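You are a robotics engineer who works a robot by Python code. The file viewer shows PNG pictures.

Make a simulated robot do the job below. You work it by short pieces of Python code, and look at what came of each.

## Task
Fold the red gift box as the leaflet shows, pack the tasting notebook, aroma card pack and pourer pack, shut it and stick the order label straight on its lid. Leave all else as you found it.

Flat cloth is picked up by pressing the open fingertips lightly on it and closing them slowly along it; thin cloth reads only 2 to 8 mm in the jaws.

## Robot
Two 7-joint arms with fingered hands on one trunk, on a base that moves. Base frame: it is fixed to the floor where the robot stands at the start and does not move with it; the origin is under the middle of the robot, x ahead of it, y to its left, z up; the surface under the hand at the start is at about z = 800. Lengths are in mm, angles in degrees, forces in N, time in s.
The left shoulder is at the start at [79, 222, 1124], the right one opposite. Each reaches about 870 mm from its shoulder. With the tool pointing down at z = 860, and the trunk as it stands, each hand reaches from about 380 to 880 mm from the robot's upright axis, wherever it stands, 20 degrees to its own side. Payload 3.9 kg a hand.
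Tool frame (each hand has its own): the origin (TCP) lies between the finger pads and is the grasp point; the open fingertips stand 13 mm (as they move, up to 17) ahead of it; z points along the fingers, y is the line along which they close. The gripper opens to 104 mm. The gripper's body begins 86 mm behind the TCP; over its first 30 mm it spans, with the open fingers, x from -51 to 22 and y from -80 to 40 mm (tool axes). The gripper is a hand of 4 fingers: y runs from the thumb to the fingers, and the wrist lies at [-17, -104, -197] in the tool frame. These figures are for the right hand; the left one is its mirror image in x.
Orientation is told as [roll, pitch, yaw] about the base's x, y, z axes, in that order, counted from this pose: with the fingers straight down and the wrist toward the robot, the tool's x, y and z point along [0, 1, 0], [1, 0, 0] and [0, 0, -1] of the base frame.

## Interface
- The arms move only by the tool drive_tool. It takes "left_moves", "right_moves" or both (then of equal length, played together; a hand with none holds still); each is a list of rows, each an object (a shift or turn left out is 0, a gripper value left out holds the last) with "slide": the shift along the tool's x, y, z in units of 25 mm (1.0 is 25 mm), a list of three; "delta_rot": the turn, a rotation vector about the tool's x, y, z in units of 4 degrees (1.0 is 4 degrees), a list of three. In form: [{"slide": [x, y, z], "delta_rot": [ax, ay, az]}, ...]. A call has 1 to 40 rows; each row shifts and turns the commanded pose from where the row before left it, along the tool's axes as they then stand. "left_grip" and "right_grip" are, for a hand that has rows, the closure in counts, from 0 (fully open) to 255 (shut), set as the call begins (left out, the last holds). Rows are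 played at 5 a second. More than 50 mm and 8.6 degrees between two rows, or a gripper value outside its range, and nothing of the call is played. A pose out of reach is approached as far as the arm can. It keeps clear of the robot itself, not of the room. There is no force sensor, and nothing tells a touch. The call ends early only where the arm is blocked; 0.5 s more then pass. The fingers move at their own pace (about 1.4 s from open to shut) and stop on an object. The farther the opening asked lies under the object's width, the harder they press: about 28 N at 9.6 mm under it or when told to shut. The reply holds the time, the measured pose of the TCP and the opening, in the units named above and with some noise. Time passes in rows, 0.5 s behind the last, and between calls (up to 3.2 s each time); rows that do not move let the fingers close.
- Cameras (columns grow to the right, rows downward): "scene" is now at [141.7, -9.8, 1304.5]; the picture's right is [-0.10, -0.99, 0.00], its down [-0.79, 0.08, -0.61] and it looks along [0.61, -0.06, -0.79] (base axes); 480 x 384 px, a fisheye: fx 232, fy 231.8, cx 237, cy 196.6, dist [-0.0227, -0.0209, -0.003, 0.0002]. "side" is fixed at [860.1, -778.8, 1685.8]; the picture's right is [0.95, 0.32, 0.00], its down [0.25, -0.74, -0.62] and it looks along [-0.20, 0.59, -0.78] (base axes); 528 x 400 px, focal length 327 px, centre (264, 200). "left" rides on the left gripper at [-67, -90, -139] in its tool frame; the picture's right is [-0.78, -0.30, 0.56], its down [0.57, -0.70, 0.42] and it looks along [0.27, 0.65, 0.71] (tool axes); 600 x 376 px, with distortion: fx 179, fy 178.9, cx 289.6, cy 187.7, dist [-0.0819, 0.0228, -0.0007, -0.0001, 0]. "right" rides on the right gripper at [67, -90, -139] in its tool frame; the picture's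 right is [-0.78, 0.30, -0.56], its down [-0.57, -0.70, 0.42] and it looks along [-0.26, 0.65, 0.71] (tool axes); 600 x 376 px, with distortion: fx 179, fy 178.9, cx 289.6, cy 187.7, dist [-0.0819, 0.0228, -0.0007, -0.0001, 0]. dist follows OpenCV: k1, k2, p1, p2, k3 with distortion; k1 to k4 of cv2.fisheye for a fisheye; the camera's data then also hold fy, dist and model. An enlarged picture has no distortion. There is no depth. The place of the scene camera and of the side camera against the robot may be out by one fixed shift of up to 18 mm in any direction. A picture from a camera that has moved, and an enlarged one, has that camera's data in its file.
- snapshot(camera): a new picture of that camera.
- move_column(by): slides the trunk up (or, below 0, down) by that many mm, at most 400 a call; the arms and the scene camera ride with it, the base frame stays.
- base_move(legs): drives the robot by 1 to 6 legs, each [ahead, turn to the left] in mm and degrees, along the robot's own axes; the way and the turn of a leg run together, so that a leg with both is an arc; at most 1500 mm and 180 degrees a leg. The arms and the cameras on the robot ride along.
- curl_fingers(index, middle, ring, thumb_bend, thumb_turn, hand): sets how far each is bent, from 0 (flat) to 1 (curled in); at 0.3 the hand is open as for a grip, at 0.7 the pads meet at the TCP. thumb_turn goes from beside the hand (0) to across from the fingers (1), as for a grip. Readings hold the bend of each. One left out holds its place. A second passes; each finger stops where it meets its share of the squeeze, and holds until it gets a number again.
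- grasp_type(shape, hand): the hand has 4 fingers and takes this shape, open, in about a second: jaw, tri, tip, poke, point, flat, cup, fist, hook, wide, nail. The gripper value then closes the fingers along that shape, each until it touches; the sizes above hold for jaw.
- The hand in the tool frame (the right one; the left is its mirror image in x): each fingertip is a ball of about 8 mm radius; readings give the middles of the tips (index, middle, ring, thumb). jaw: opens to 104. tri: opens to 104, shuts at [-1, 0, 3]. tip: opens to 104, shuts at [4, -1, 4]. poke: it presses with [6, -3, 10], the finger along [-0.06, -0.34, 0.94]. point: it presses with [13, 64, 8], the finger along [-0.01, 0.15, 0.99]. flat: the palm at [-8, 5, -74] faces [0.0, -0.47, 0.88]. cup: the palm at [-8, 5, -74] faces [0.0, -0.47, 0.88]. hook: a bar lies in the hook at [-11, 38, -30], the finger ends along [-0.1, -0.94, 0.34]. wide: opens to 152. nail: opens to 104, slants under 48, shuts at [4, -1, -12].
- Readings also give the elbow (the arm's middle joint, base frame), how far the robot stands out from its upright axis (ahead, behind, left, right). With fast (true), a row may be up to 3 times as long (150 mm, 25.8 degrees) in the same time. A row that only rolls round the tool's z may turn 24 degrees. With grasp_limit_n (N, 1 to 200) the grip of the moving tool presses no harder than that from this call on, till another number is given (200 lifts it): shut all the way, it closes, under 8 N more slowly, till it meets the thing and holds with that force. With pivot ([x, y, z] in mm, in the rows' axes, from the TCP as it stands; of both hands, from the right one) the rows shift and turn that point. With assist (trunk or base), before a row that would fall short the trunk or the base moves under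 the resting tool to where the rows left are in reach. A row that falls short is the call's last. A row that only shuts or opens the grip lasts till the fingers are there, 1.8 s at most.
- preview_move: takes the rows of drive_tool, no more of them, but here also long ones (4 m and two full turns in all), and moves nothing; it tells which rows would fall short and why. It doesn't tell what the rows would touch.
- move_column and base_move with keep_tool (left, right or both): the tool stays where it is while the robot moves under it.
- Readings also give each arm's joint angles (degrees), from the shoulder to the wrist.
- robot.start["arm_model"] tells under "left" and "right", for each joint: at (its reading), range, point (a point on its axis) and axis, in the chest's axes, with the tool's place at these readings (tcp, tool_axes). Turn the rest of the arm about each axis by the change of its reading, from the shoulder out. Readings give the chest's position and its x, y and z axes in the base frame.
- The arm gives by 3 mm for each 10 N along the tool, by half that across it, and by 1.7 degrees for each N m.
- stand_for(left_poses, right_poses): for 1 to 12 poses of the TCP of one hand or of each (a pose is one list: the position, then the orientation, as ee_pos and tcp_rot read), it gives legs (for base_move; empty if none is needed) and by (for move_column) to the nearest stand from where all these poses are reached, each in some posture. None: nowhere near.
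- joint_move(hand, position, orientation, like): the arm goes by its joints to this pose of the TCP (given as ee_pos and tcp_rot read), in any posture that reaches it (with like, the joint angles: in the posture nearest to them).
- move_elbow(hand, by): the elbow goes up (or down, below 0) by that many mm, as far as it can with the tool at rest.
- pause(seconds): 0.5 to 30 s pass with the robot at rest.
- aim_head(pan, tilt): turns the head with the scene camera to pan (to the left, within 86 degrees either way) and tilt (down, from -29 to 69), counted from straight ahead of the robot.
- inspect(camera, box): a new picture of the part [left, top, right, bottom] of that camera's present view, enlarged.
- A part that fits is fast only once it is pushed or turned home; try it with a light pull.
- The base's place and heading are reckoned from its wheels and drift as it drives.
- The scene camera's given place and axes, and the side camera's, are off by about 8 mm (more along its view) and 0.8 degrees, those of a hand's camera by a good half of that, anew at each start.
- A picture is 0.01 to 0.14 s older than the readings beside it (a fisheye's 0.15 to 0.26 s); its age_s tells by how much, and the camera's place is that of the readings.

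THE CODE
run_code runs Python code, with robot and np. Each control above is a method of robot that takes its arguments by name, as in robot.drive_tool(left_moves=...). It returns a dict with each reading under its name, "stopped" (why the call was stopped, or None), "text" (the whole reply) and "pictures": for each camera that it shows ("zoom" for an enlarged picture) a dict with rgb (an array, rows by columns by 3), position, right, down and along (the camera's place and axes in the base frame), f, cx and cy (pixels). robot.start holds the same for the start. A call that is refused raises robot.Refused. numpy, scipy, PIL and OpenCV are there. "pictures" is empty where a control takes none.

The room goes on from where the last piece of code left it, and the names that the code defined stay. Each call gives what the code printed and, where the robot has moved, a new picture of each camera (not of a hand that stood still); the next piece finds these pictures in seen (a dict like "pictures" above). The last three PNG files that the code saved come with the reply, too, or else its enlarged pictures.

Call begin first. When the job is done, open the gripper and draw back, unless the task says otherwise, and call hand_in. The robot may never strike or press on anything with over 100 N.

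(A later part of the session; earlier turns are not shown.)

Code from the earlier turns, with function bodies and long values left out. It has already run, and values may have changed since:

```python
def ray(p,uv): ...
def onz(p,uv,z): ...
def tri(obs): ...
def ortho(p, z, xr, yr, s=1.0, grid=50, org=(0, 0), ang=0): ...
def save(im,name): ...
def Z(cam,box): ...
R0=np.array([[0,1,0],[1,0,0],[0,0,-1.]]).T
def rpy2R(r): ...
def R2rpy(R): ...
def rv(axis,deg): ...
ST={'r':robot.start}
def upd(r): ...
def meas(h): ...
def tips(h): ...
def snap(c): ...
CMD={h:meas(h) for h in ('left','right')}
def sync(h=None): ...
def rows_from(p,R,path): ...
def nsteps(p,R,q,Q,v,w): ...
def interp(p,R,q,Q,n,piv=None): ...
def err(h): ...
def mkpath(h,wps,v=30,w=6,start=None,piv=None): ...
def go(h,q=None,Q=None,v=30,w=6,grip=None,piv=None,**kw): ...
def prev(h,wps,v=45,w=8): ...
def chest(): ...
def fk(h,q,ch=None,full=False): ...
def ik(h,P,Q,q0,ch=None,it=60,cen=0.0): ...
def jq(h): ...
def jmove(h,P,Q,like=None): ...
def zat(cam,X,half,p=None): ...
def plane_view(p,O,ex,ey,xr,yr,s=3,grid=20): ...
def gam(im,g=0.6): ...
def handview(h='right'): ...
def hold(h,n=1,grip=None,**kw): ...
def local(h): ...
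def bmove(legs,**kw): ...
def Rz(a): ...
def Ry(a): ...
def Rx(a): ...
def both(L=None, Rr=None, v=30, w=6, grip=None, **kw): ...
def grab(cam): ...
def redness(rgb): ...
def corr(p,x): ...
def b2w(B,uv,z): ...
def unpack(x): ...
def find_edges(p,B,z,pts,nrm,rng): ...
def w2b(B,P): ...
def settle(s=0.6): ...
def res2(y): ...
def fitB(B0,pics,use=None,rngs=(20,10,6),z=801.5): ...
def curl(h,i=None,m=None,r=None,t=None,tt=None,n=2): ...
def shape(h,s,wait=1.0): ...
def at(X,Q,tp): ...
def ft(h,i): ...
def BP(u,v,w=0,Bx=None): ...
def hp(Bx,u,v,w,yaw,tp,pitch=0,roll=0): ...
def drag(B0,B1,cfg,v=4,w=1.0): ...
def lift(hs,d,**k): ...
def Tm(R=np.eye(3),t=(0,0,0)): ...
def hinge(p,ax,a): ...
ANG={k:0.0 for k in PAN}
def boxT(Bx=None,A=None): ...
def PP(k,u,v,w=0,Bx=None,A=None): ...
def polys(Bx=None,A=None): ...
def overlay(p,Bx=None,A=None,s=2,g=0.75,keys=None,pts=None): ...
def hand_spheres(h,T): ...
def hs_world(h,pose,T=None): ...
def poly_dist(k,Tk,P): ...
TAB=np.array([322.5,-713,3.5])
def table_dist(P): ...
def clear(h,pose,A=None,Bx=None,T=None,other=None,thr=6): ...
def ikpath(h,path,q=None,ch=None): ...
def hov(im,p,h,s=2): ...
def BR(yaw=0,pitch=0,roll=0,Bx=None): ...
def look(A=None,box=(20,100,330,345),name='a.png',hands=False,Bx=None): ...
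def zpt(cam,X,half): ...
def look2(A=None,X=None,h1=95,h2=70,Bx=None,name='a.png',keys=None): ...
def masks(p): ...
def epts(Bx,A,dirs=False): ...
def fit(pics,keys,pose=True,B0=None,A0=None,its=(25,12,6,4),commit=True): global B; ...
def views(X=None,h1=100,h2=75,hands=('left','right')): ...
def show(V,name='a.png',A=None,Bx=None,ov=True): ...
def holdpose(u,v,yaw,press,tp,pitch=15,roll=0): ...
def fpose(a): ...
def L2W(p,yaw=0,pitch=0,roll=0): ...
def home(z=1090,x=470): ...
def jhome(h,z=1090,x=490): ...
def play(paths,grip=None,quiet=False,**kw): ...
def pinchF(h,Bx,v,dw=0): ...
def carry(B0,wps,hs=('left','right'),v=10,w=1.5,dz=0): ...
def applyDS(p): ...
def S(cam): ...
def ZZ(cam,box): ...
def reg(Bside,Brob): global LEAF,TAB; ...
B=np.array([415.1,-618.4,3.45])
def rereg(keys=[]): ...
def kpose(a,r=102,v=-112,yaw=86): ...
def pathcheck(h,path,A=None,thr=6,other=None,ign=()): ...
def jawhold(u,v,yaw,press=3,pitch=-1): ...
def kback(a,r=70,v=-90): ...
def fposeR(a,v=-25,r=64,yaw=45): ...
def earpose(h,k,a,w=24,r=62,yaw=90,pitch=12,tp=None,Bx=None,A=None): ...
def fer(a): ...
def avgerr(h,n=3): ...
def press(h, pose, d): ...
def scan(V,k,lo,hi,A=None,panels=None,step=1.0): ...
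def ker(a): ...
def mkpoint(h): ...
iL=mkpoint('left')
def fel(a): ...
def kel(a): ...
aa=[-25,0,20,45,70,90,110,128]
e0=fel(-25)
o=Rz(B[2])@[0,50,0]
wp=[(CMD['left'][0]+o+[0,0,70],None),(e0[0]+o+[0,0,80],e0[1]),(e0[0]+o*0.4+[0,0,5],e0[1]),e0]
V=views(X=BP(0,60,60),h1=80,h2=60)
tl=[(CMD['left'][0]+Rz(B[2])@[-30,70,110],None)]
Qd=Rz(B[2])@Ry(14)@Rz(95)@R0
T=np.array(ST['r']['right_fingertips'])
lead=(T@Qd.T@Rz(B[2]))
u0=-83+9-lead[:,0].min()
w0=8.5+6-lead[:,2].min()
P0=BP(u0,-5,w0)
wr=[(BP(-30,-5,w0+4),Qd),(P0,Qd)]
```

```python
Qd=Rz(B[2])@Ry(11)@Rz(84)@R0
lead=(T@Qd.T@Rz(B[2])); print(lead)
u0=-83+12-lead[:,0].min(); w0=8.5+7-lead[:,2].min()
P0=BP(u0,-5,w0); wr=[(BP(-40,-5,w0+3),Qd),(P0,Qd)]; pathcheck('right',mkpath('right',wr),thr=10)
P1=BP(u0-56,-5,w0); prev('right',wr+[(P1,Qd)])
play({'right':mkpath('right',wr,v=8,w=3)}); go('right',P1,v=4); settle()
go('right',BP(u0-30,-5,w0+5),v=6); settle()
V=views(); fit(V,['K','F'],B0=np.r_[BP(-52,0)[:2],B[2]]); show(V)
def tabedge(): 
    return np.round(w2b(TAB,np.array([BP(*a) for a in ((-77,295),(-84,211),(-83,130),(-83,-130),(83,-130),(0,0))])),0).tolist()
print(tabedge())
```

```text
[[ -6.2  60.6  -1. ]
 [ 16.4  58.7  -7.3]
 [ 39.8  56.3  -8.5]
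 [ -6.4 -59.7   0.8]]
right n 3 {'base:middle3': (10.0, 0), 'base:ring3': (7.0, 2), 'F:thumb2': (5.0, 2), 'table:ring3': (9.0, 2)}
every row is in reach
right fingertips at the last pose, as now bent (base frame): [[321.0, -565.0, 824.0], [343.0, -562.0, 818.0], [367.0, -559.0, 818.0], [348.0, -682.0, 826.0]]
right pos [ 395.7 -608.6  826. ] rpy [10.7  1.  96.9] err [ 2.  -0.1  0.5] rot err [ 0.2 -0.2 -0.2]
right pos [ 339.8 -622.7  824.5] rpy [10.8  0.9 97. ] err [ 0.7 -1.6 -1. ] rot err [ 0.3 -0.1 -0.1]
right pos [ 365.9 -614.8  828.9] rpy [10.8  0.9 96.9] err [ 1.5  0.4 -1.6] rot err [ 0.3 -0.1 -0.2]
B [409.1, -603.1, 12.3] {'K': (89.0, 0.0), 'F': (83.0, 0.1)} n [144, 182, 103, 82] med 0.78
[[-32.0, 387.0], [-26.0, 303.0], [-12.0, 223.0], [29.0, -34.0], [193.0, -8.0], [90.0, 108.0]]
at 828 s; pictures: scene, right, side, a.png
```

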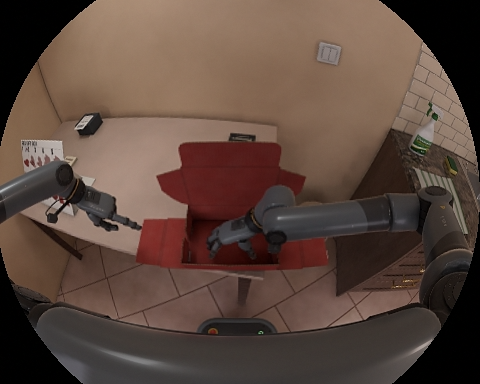

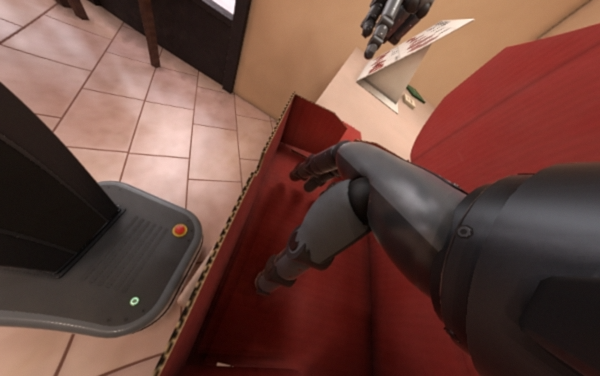

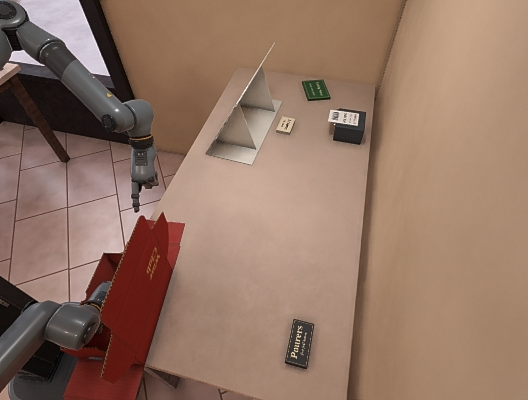

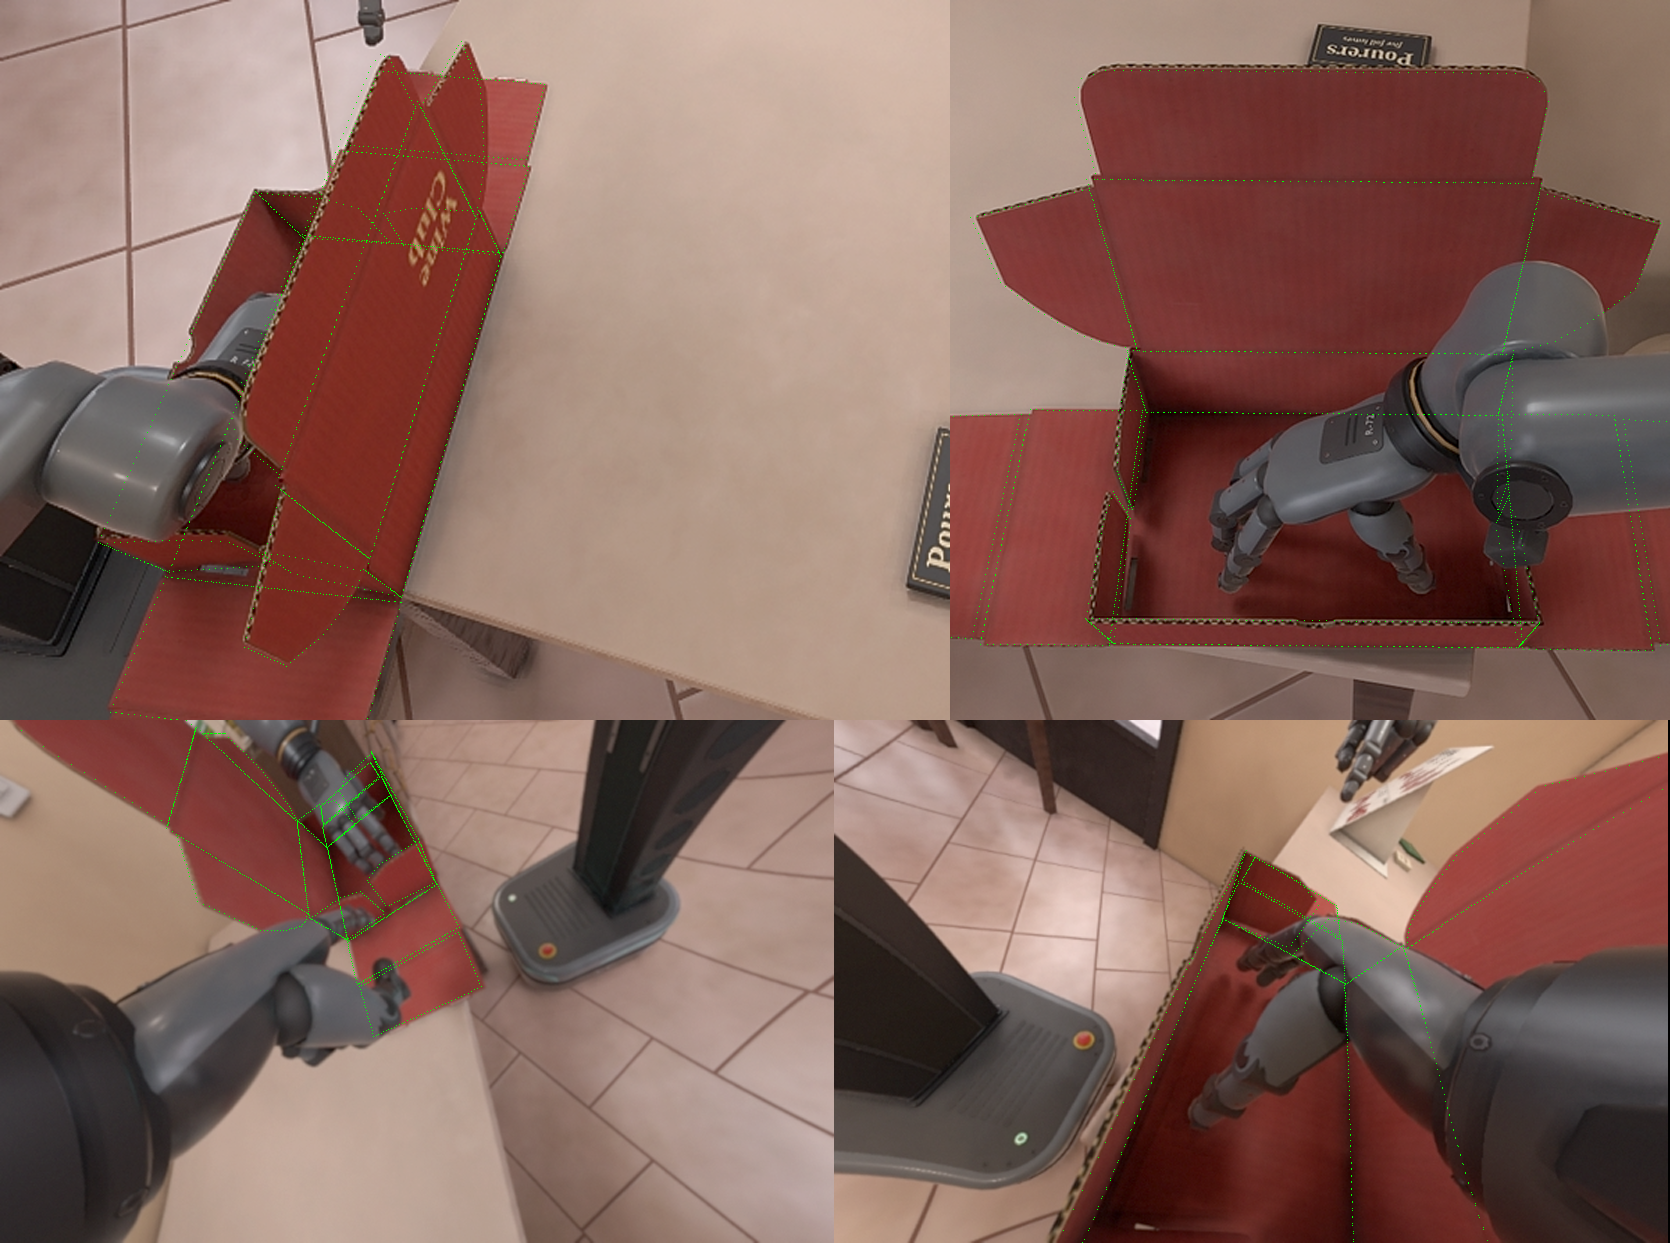

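```python
ANG.update(K=88,F=83)
go('right',BP(-10,-50,30),BR(85,-1),v=8,w=3,grip=85); hold('right',3); print(ST['r']['right_fingertips'])
def sideA(n,O,psi): return {'O'+n:O,'S'+n:psi/2,'I'+n:psi/2}
def wingpose(h,O,psi,u,yaw,r=48,tp=None,off=-10.5):
    n='L' if h=='left' else 'R'; s=1 if h=='left' else -1
    pitch=np.interp(O+psi,[0,90,135,205],[-33,-28,-5,28])
    Q=BR(-s*yaw,pitch); return at(PP('I'+n,u,s*(217+r),off,A=sideA(n,O,psi)),Q,tp),Q
seqL=[(-9,0,-62,45),(0,0,-62,45),(15,10,-62,48),(35,24,-55,58),(60,26,-35,72),(90,26,-20,82),(90,60,-20,85),(90,90,-20,85),(90,115,-20,85)]
def dense(seq,n=5):
    seq=np.array(seq,float); return [tuple(a+(b-a)*t) for a,b in zip(seq,seq[1:]) for t in np.arange(1,n+1)/n]
Hh=jawhold(-10,-52,85,press=0); oth=hs_world('right',Hh); print(clear('right',Hh,thr=12))
for sq in seqL: print(sq,clear('left',wingpose('left',*sq,tp=iL),sideA('L',max(sq[0],0),sq[1]),other=oth,thr=10))
s0=wingpose('left',*seqL[0],tp=iL); back=-s0[1][:,1]*[1,1,0]*45
wp=[(s0[0]+back+[0,0,110],s0[1]),(s0[0]+back,s0[1]),s0]
pathcheck('left',mkpath('left',wp),thr=12); prev('left',wp+[wingpose('left',*sq,tp=iL) for sq in seqL])
```

```text
right pos [ 410.  -653.3  832.1] rpy [ 0.2 -0.9 97.3] err [0.  0.8 0.6] rot err [-0.1  0.2  0. ]
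[[11.0, 41.7, 4.7], [-11.3, 42.8, 3.9], [-32.6, 43.4, -0.2], [-0.6, -43.6, 3.5]]
['base:thumb2 -0', 'FER:thumb1 3', 'table:thumb2 1']
(-9, 0, -62, 45) ['IL:index2 8', 'table:index3 5']
(0, 0, -62, 45) ['IL:index2 -9', 'table:index3 5']
(15, 10, -62, 48) ['IL:index2 -3']
(35, 24, -55, 58) ['IL:index3 1']
(60, 26, -35, 72) ['IL:index3 1']
(90, 26, -20, 82) ['IL:index3 1']
(90, 60, -20, 85) ['IL:index3 1']
(90, 90, -20, 85) ['IL:index3 1']
(90, 115, -20, 85) ['IL:index3 0']
left n 16 {'IL:index3': (4.0, 12), 'IL:index2': (8.0, 15), 'table:index3': (5.0, 15)}
every row is in reach
left fingertips at the last pose, as now bent (base frame): [[374.0, -532.0, 873.0], [378.0, -452.0, 949.0], [396.0, -447.0, 955.0], [355.0, -479.0, 906.0]]
at 831 s; pictures: scene, right, side
```

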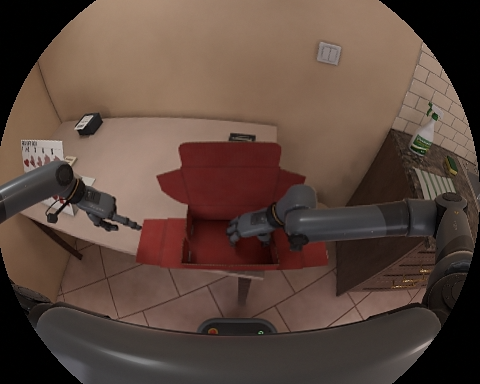

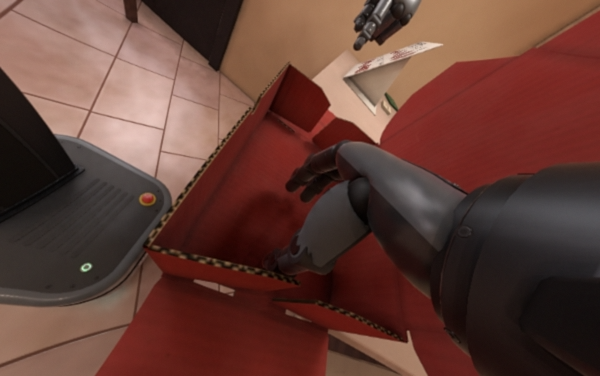

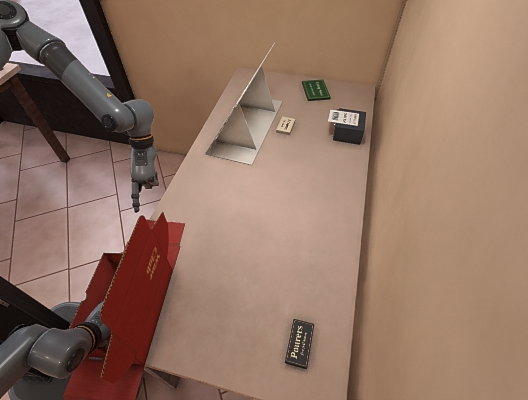

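```python
Hh=jawhold(-8,-43,85,press=0); press('right',Hh,7)
back=-s0[1][:,1]*[1,1,0]*70
wp=[(s0[0]+back+[0,0,110],s0[1]),(s0[0]+back,s0[1])]
pathcheck('left',mkpath('left',wp),thr=12)
play({'left':mkpath('left',wp,v=20)}); e=avgerr('left',2); print(e)
go('left',*s0,v=8); settle(); print(w2b(TAB,tips('left')[0]),tips('left')[0][2])
play({'left':[wingpose('left',*sq,tp=iL) for sq in dense(seqL[:4])]}); settle(); err('right')
V=views(X=BP(0,120,60),h1=80,h2=65); show(V,A=sideA('L',35,24))
```

```text
press right air [-0.5 -0.3 -0.1] give [1.1 0.3 8.6] tips z [812.  813.1 817.  811.8]
left n 14 {}
left pos [ 197.5 -279.5  696.7] rpy [  0.1 -32.9 -32.9] err [ 1.2 -0.8 -0.8] rot err [ 0.1  0.  -0.1]
[ 1.3 -0.6 -0.7]
left pos [ 245.3 -313.   696.5] rpy [  0.3 -33.1 -33. ] err [-0.4 -2.5 -1. ] rot err [ 0.2 -0.2 -0.1]
[-13.1 352.1] 770.9333872544728
left pos [ 266.3 -324.1  820.2] rpy [ -0.4 -29.7 -45.4] err [-1.8 -0.4  0.7] rot err [-0.2  0.3  0.1]
right pos [ 411.2 -645.7  815.5] rpy [-0.3 -0.7 97.4] err [0.3 0.8 7.9] rot err [-0.3 -0.3  0.1]
at 848 s; pictures: scene, right, left, side, a.png
```

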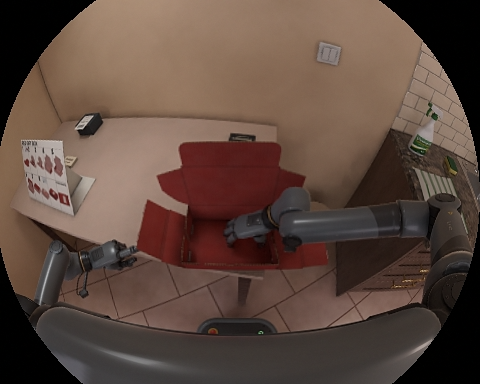

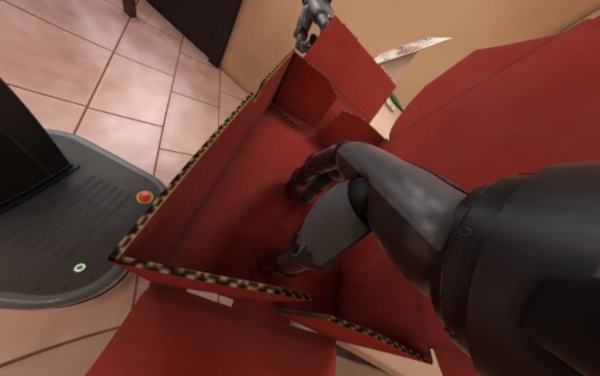

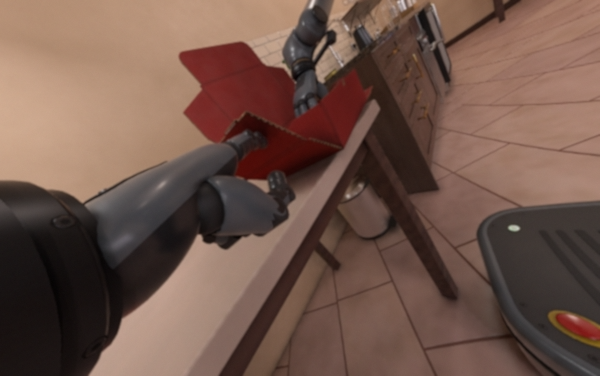

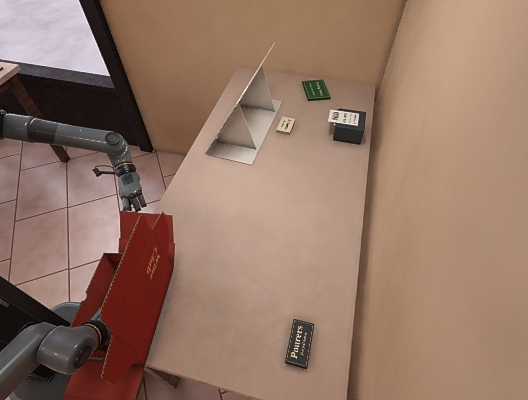

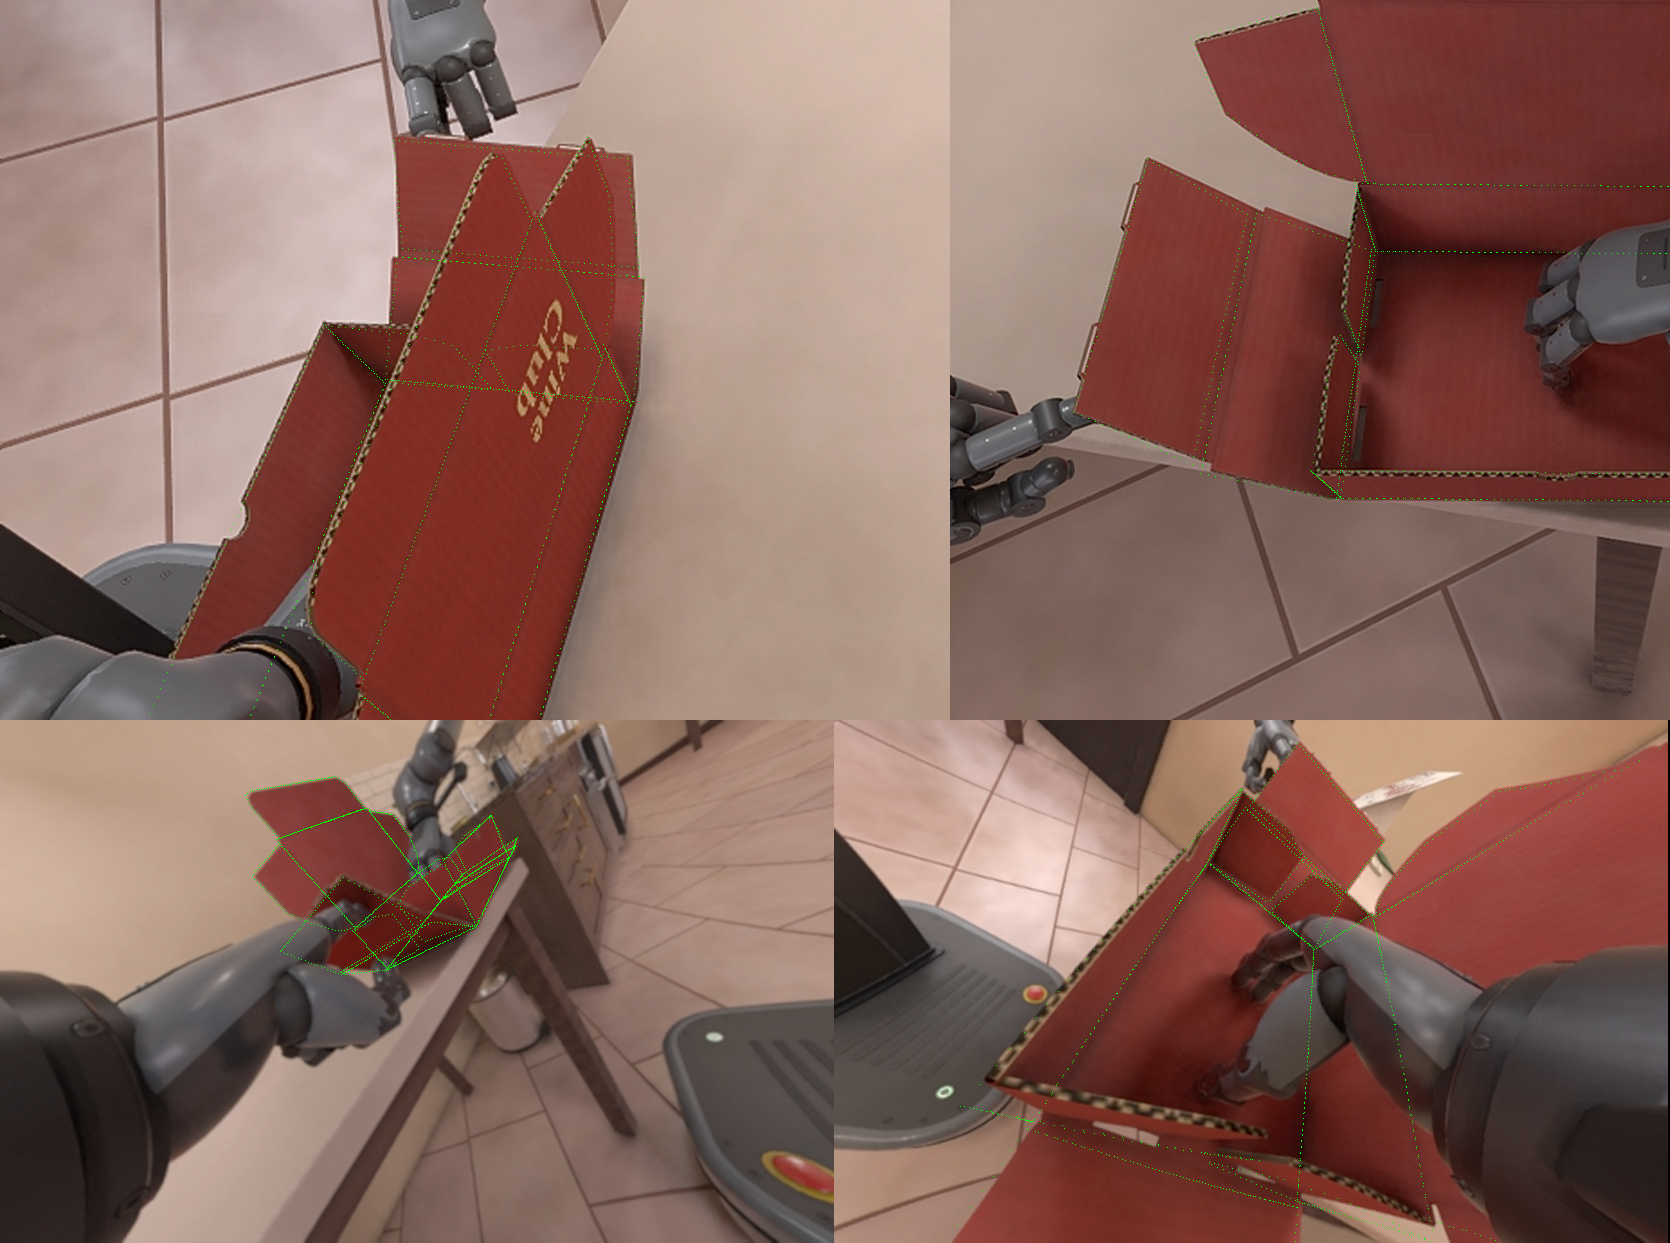

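```python
play({'left':[wingpose('left',*sq,tp=iL) for sq in dense(seqL[3:6],7)]}); settle(); err('right'); print(ft('left',0))
V=views(X=BP(0,90,70),h1=80,h2=65); fit(V,['K','OL','IL'],A0=sideA('L',88,26),commit=False); show(V,A=sideA('L',90,26))
```

```text
left pos [ 350.4 -406.6  890.5] rpy [ -0.1 -15.  -69.7] err [-0.  -0.2  2.3] rot err [-0.3 -0.   0. ]
right pos [ 411.2 -645.6  815.4] rpy [-0.2 -0.6 97.2] err [0.3 0.9 7.8] rot err [-0.4 -0.2 -0.1]
[-16.   93.7 -21.7]
B [409.9, -601.3, 12.4] {'K': (88.1, 0.0), 'OL': (92.8, 0.1), 'IL': (13.2, 0.4)} n [195, 169, 198, 79] med 0.73
at 853 s; pictures: scene, left, side, a.png
```

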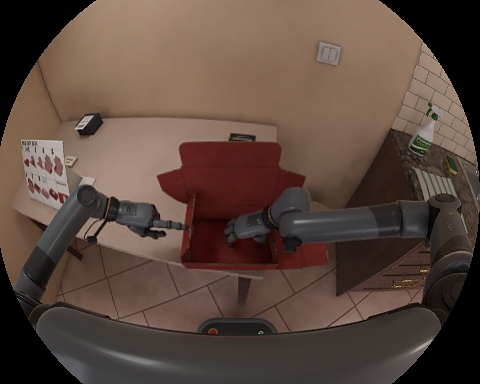

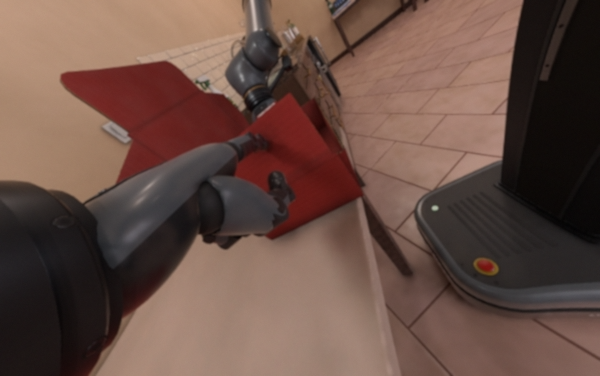

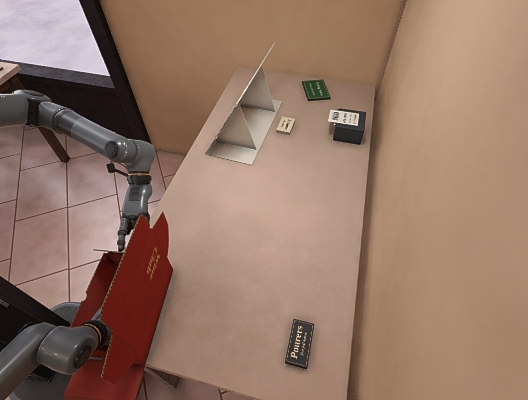

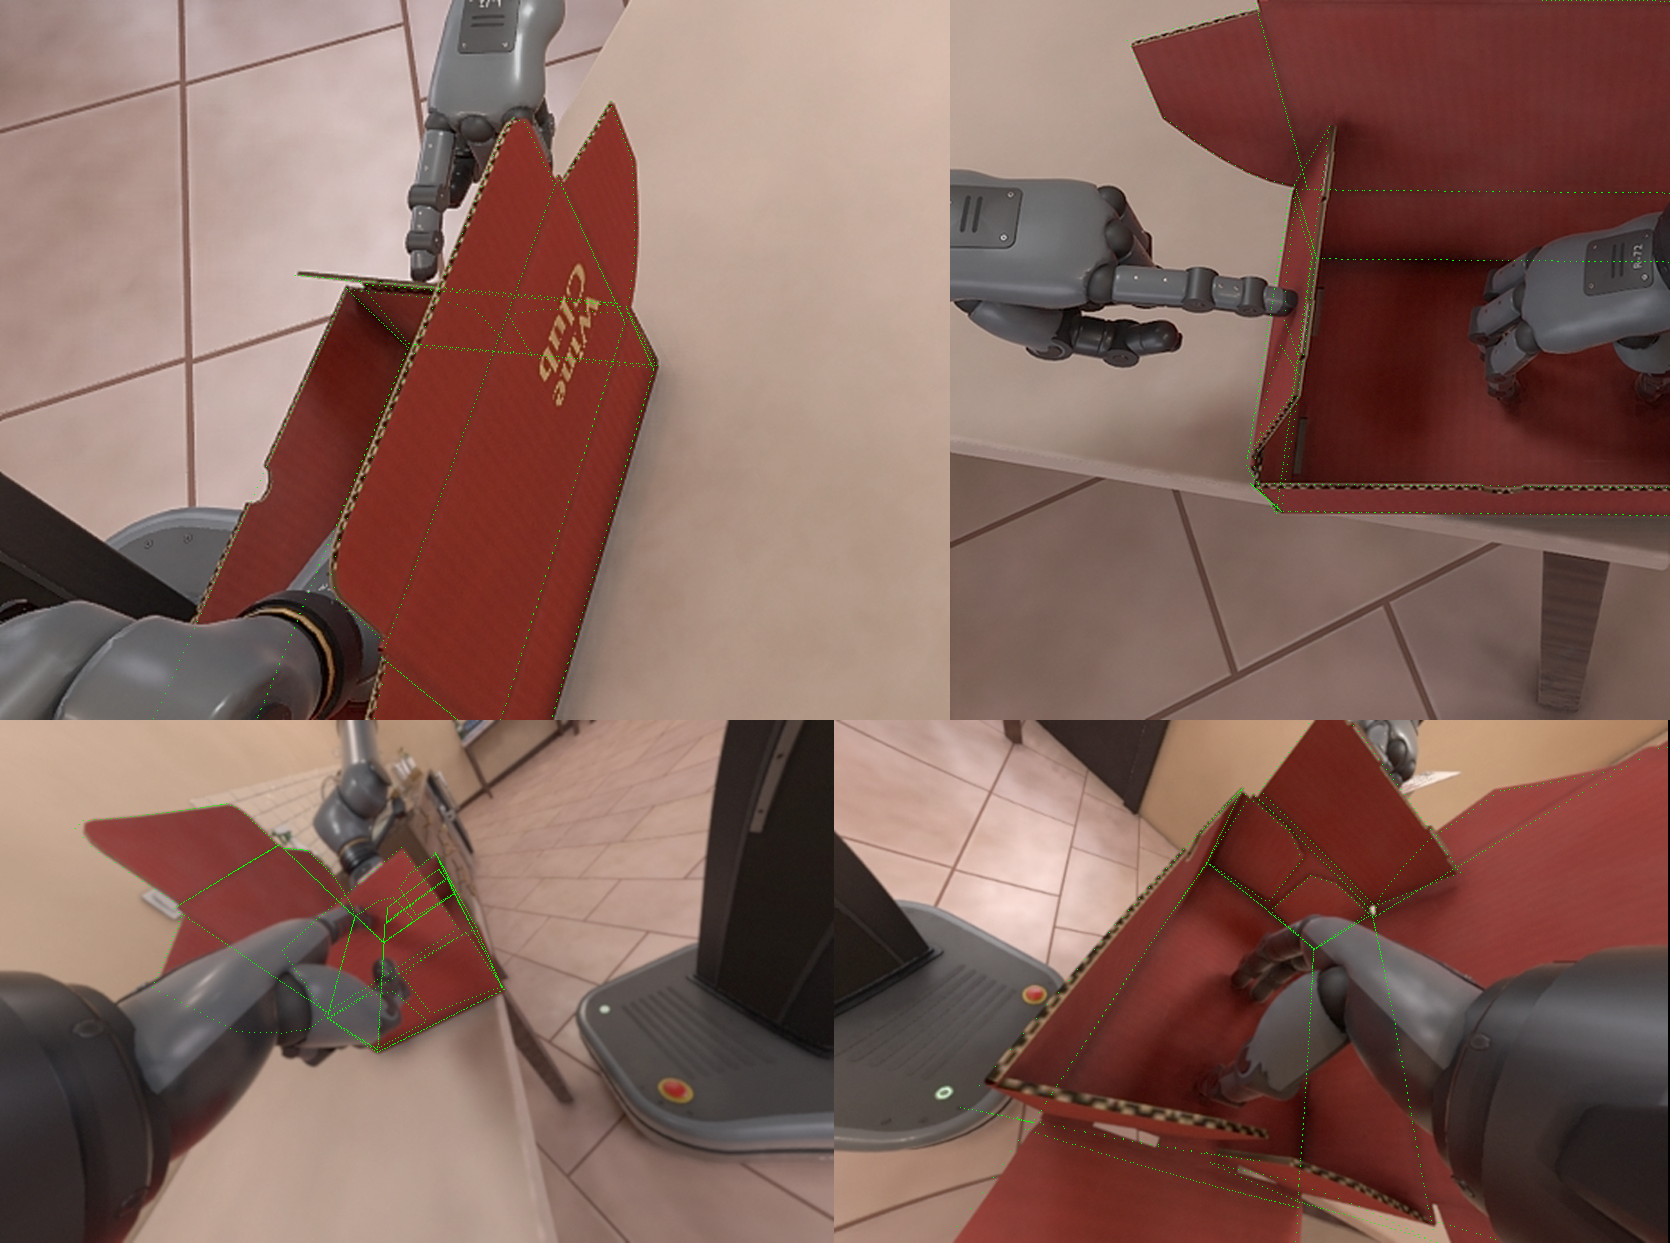

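```python
play({'left':[wingpose('left',*sq,tp=iL) for sq in dense(seqL[5:8],6)]}); settle(); err('right'); print(ft('left',0))
V=views(X=BP(0,90,70),h1=70,h2=50); show(V,'b.png',A=sideA('L',90,90))
play({'left':[wingpose('left',*sq,tp=iL) for sq in dense(seqL[7:],6)]}); settle(); err('right'); print(ft('left',0))
V=views(X=BP(0,90,70),h1=70,h2=50); show(V,A=sideA('L',90,115))
```

```text
left pos [ 361.2 -434.   899.9] rpy [  0.3  15.7 -72.4] err [ 1.5 -1.6 -0.6] rot err [-0.4 -0.4  0.2]
right pos [ 413.2 -646.1  816.4] rpy [-0.1 -0.6 97.4] err [2.3 0.4 8.8] rot err [-0.4 -0.2  0.1]
[-15.9 102.3 -32.6]
left pos [ 362.3 -437.3  897.2] rpy [  0.3  27.7 -72.2] err [ 1.7 -1.6 -1. ] rot err [-0.2 -0.3  0.4]
right pos [ 413.3 -646.2  816.2] rpy [-0.1 -0.6 97.4] err [2.4 0.3 8.6] rot err [-0.4 -0.2  0.1]
[-17.2  97.6 -26.8]
at 859 s; pictures: scene, left, side, b.png, a.png
```

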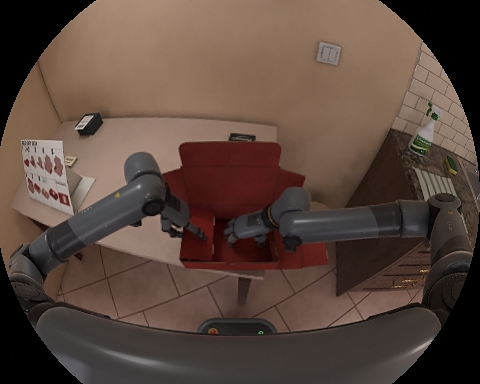

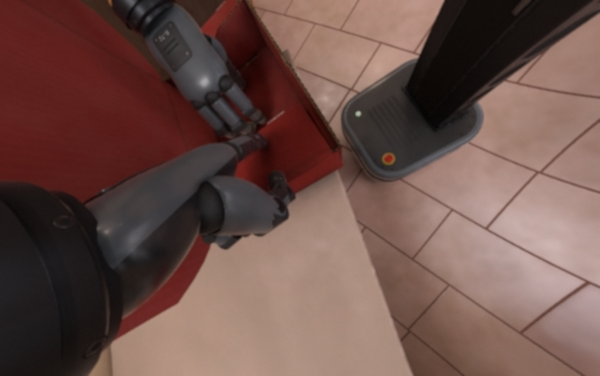

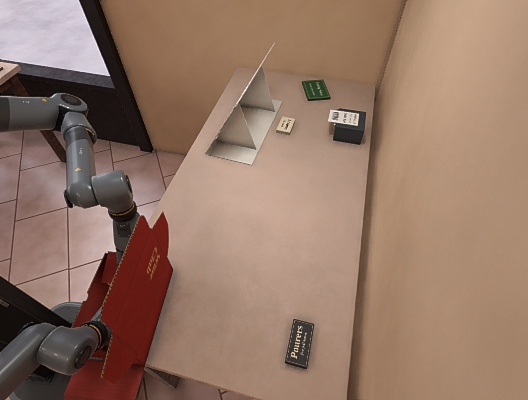

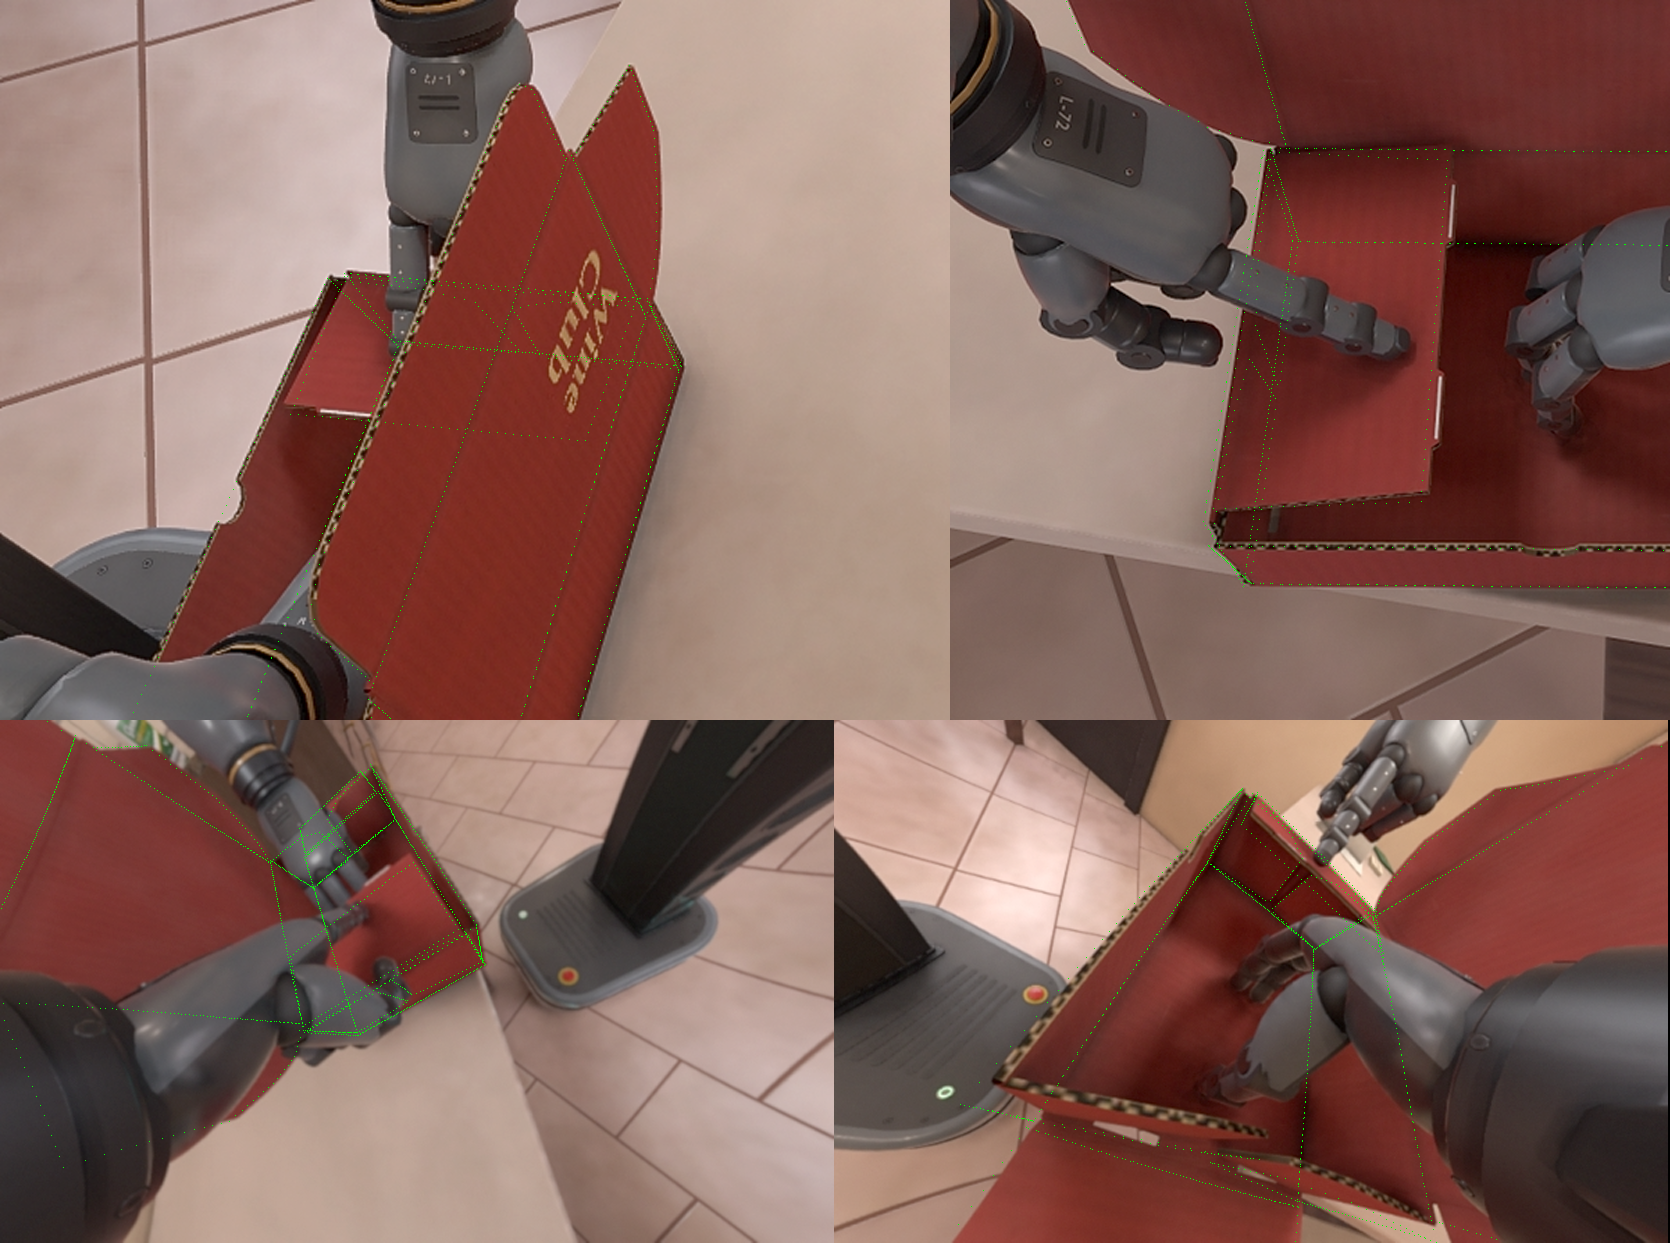

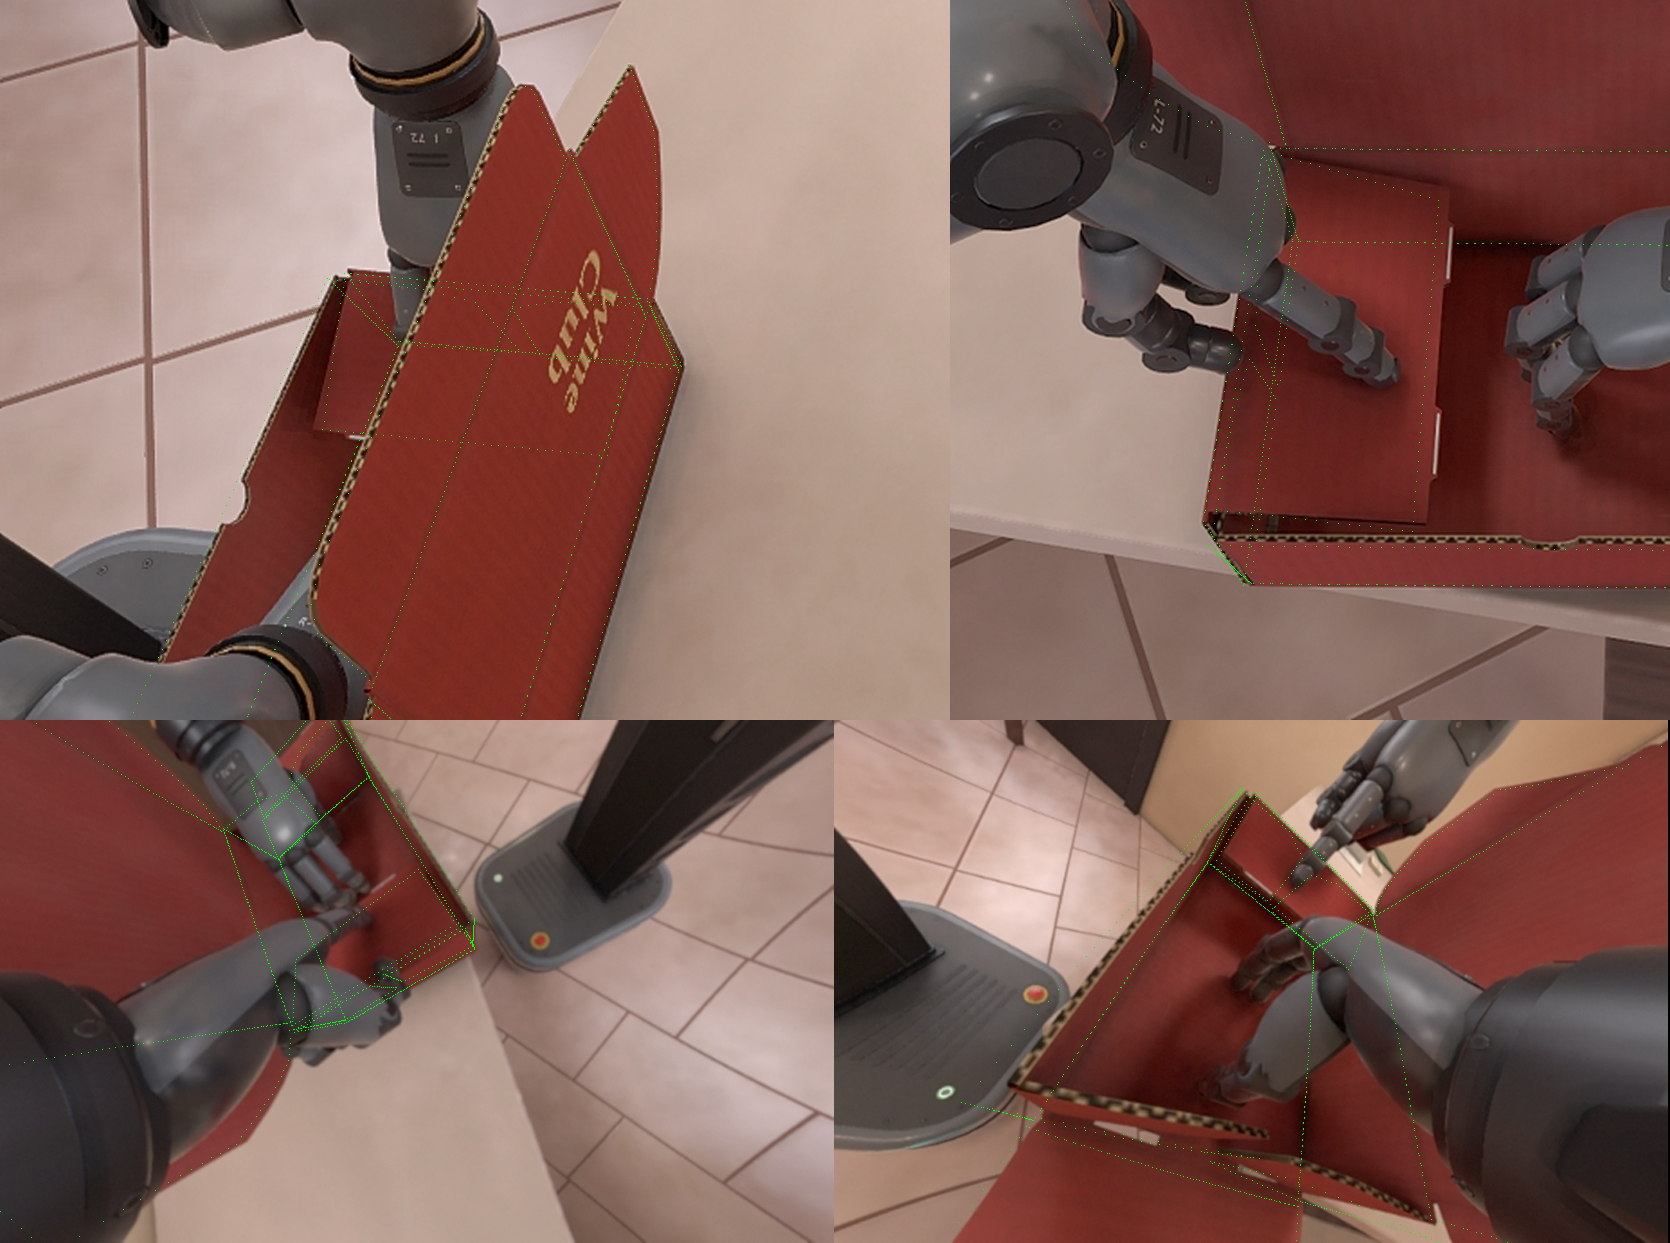

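```python
import inspect as _ins
ANG.update(sideA('L',88,112))
V=views(BP(0,110,50),130,100)
show(V)
```

```text
at 859 s; pictures: a.png
```

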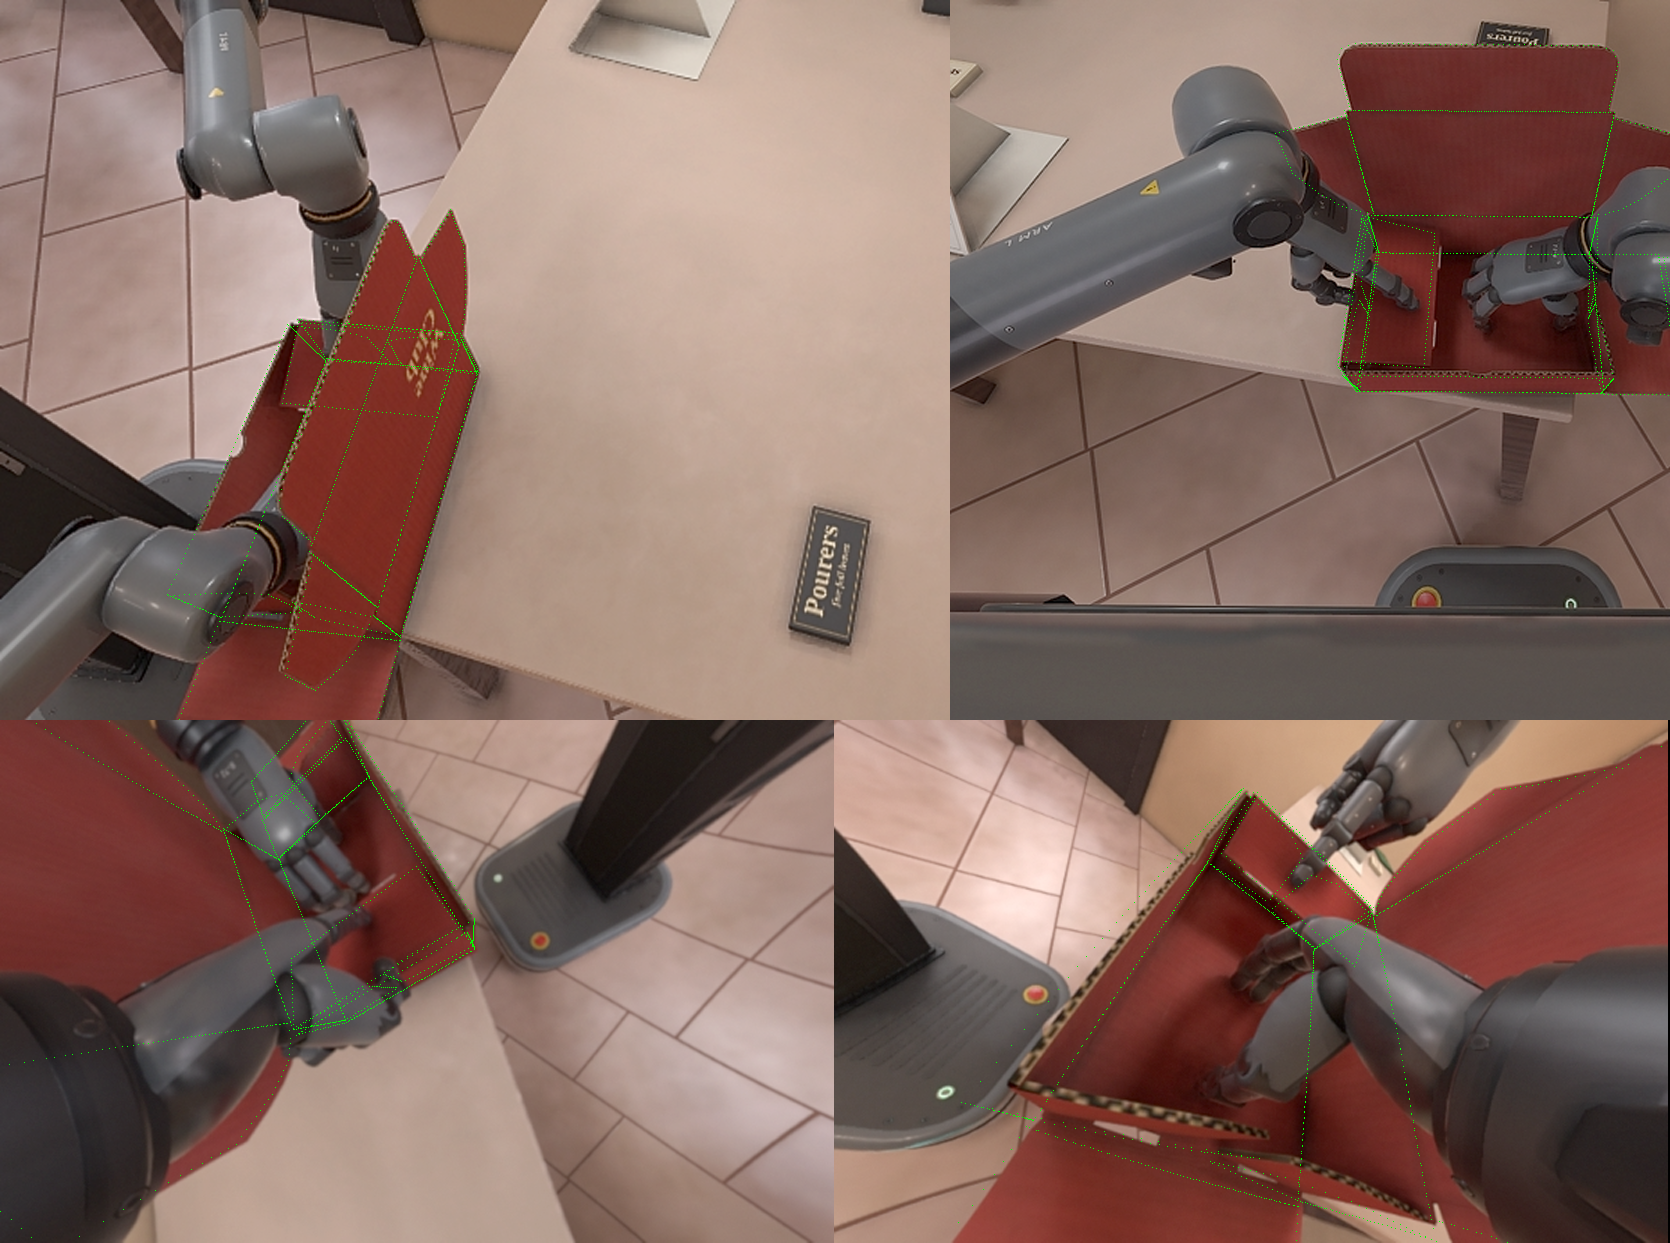

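```python
wps=[wingpose('left',O,p,-20,85,tp=iL) for O,p in [(90,100),(88,88),(75,80),(60,74),(48,66)]]
prev('left',wps)
path=mkpath('left',wps,v=15,w=4)
pathcheck('left',path,A={**ANG,**sideA('L',48,66)},ign=('IL','SL','OL'),other=hs_world('right',CMD['right']))
play({'left':path}); settle(0.6)
V=views(BP(0,130,60),130,100)
A=dict(ANG); A.update(sideA('L',58,78))
show(V,A=A)
```

```text
every row is in reach
left fingertips at the last pose, as now bent (base frame): [[354.0, -438.0, 918.0], [348.0, -326.0, 918.0], [365.0, -317.0, 922.0], [332.0, -377.0, 899.0]]
left n 13 {}
left pos [ 344.8 -352.5  863.7] rpy [  0.2 -15.8 -72.7] err [ 1.9 -2.7 -2.7] rot err [-0.  -0.2  0.1]
at 863 s; pictures: scene, left, side, a.png
```

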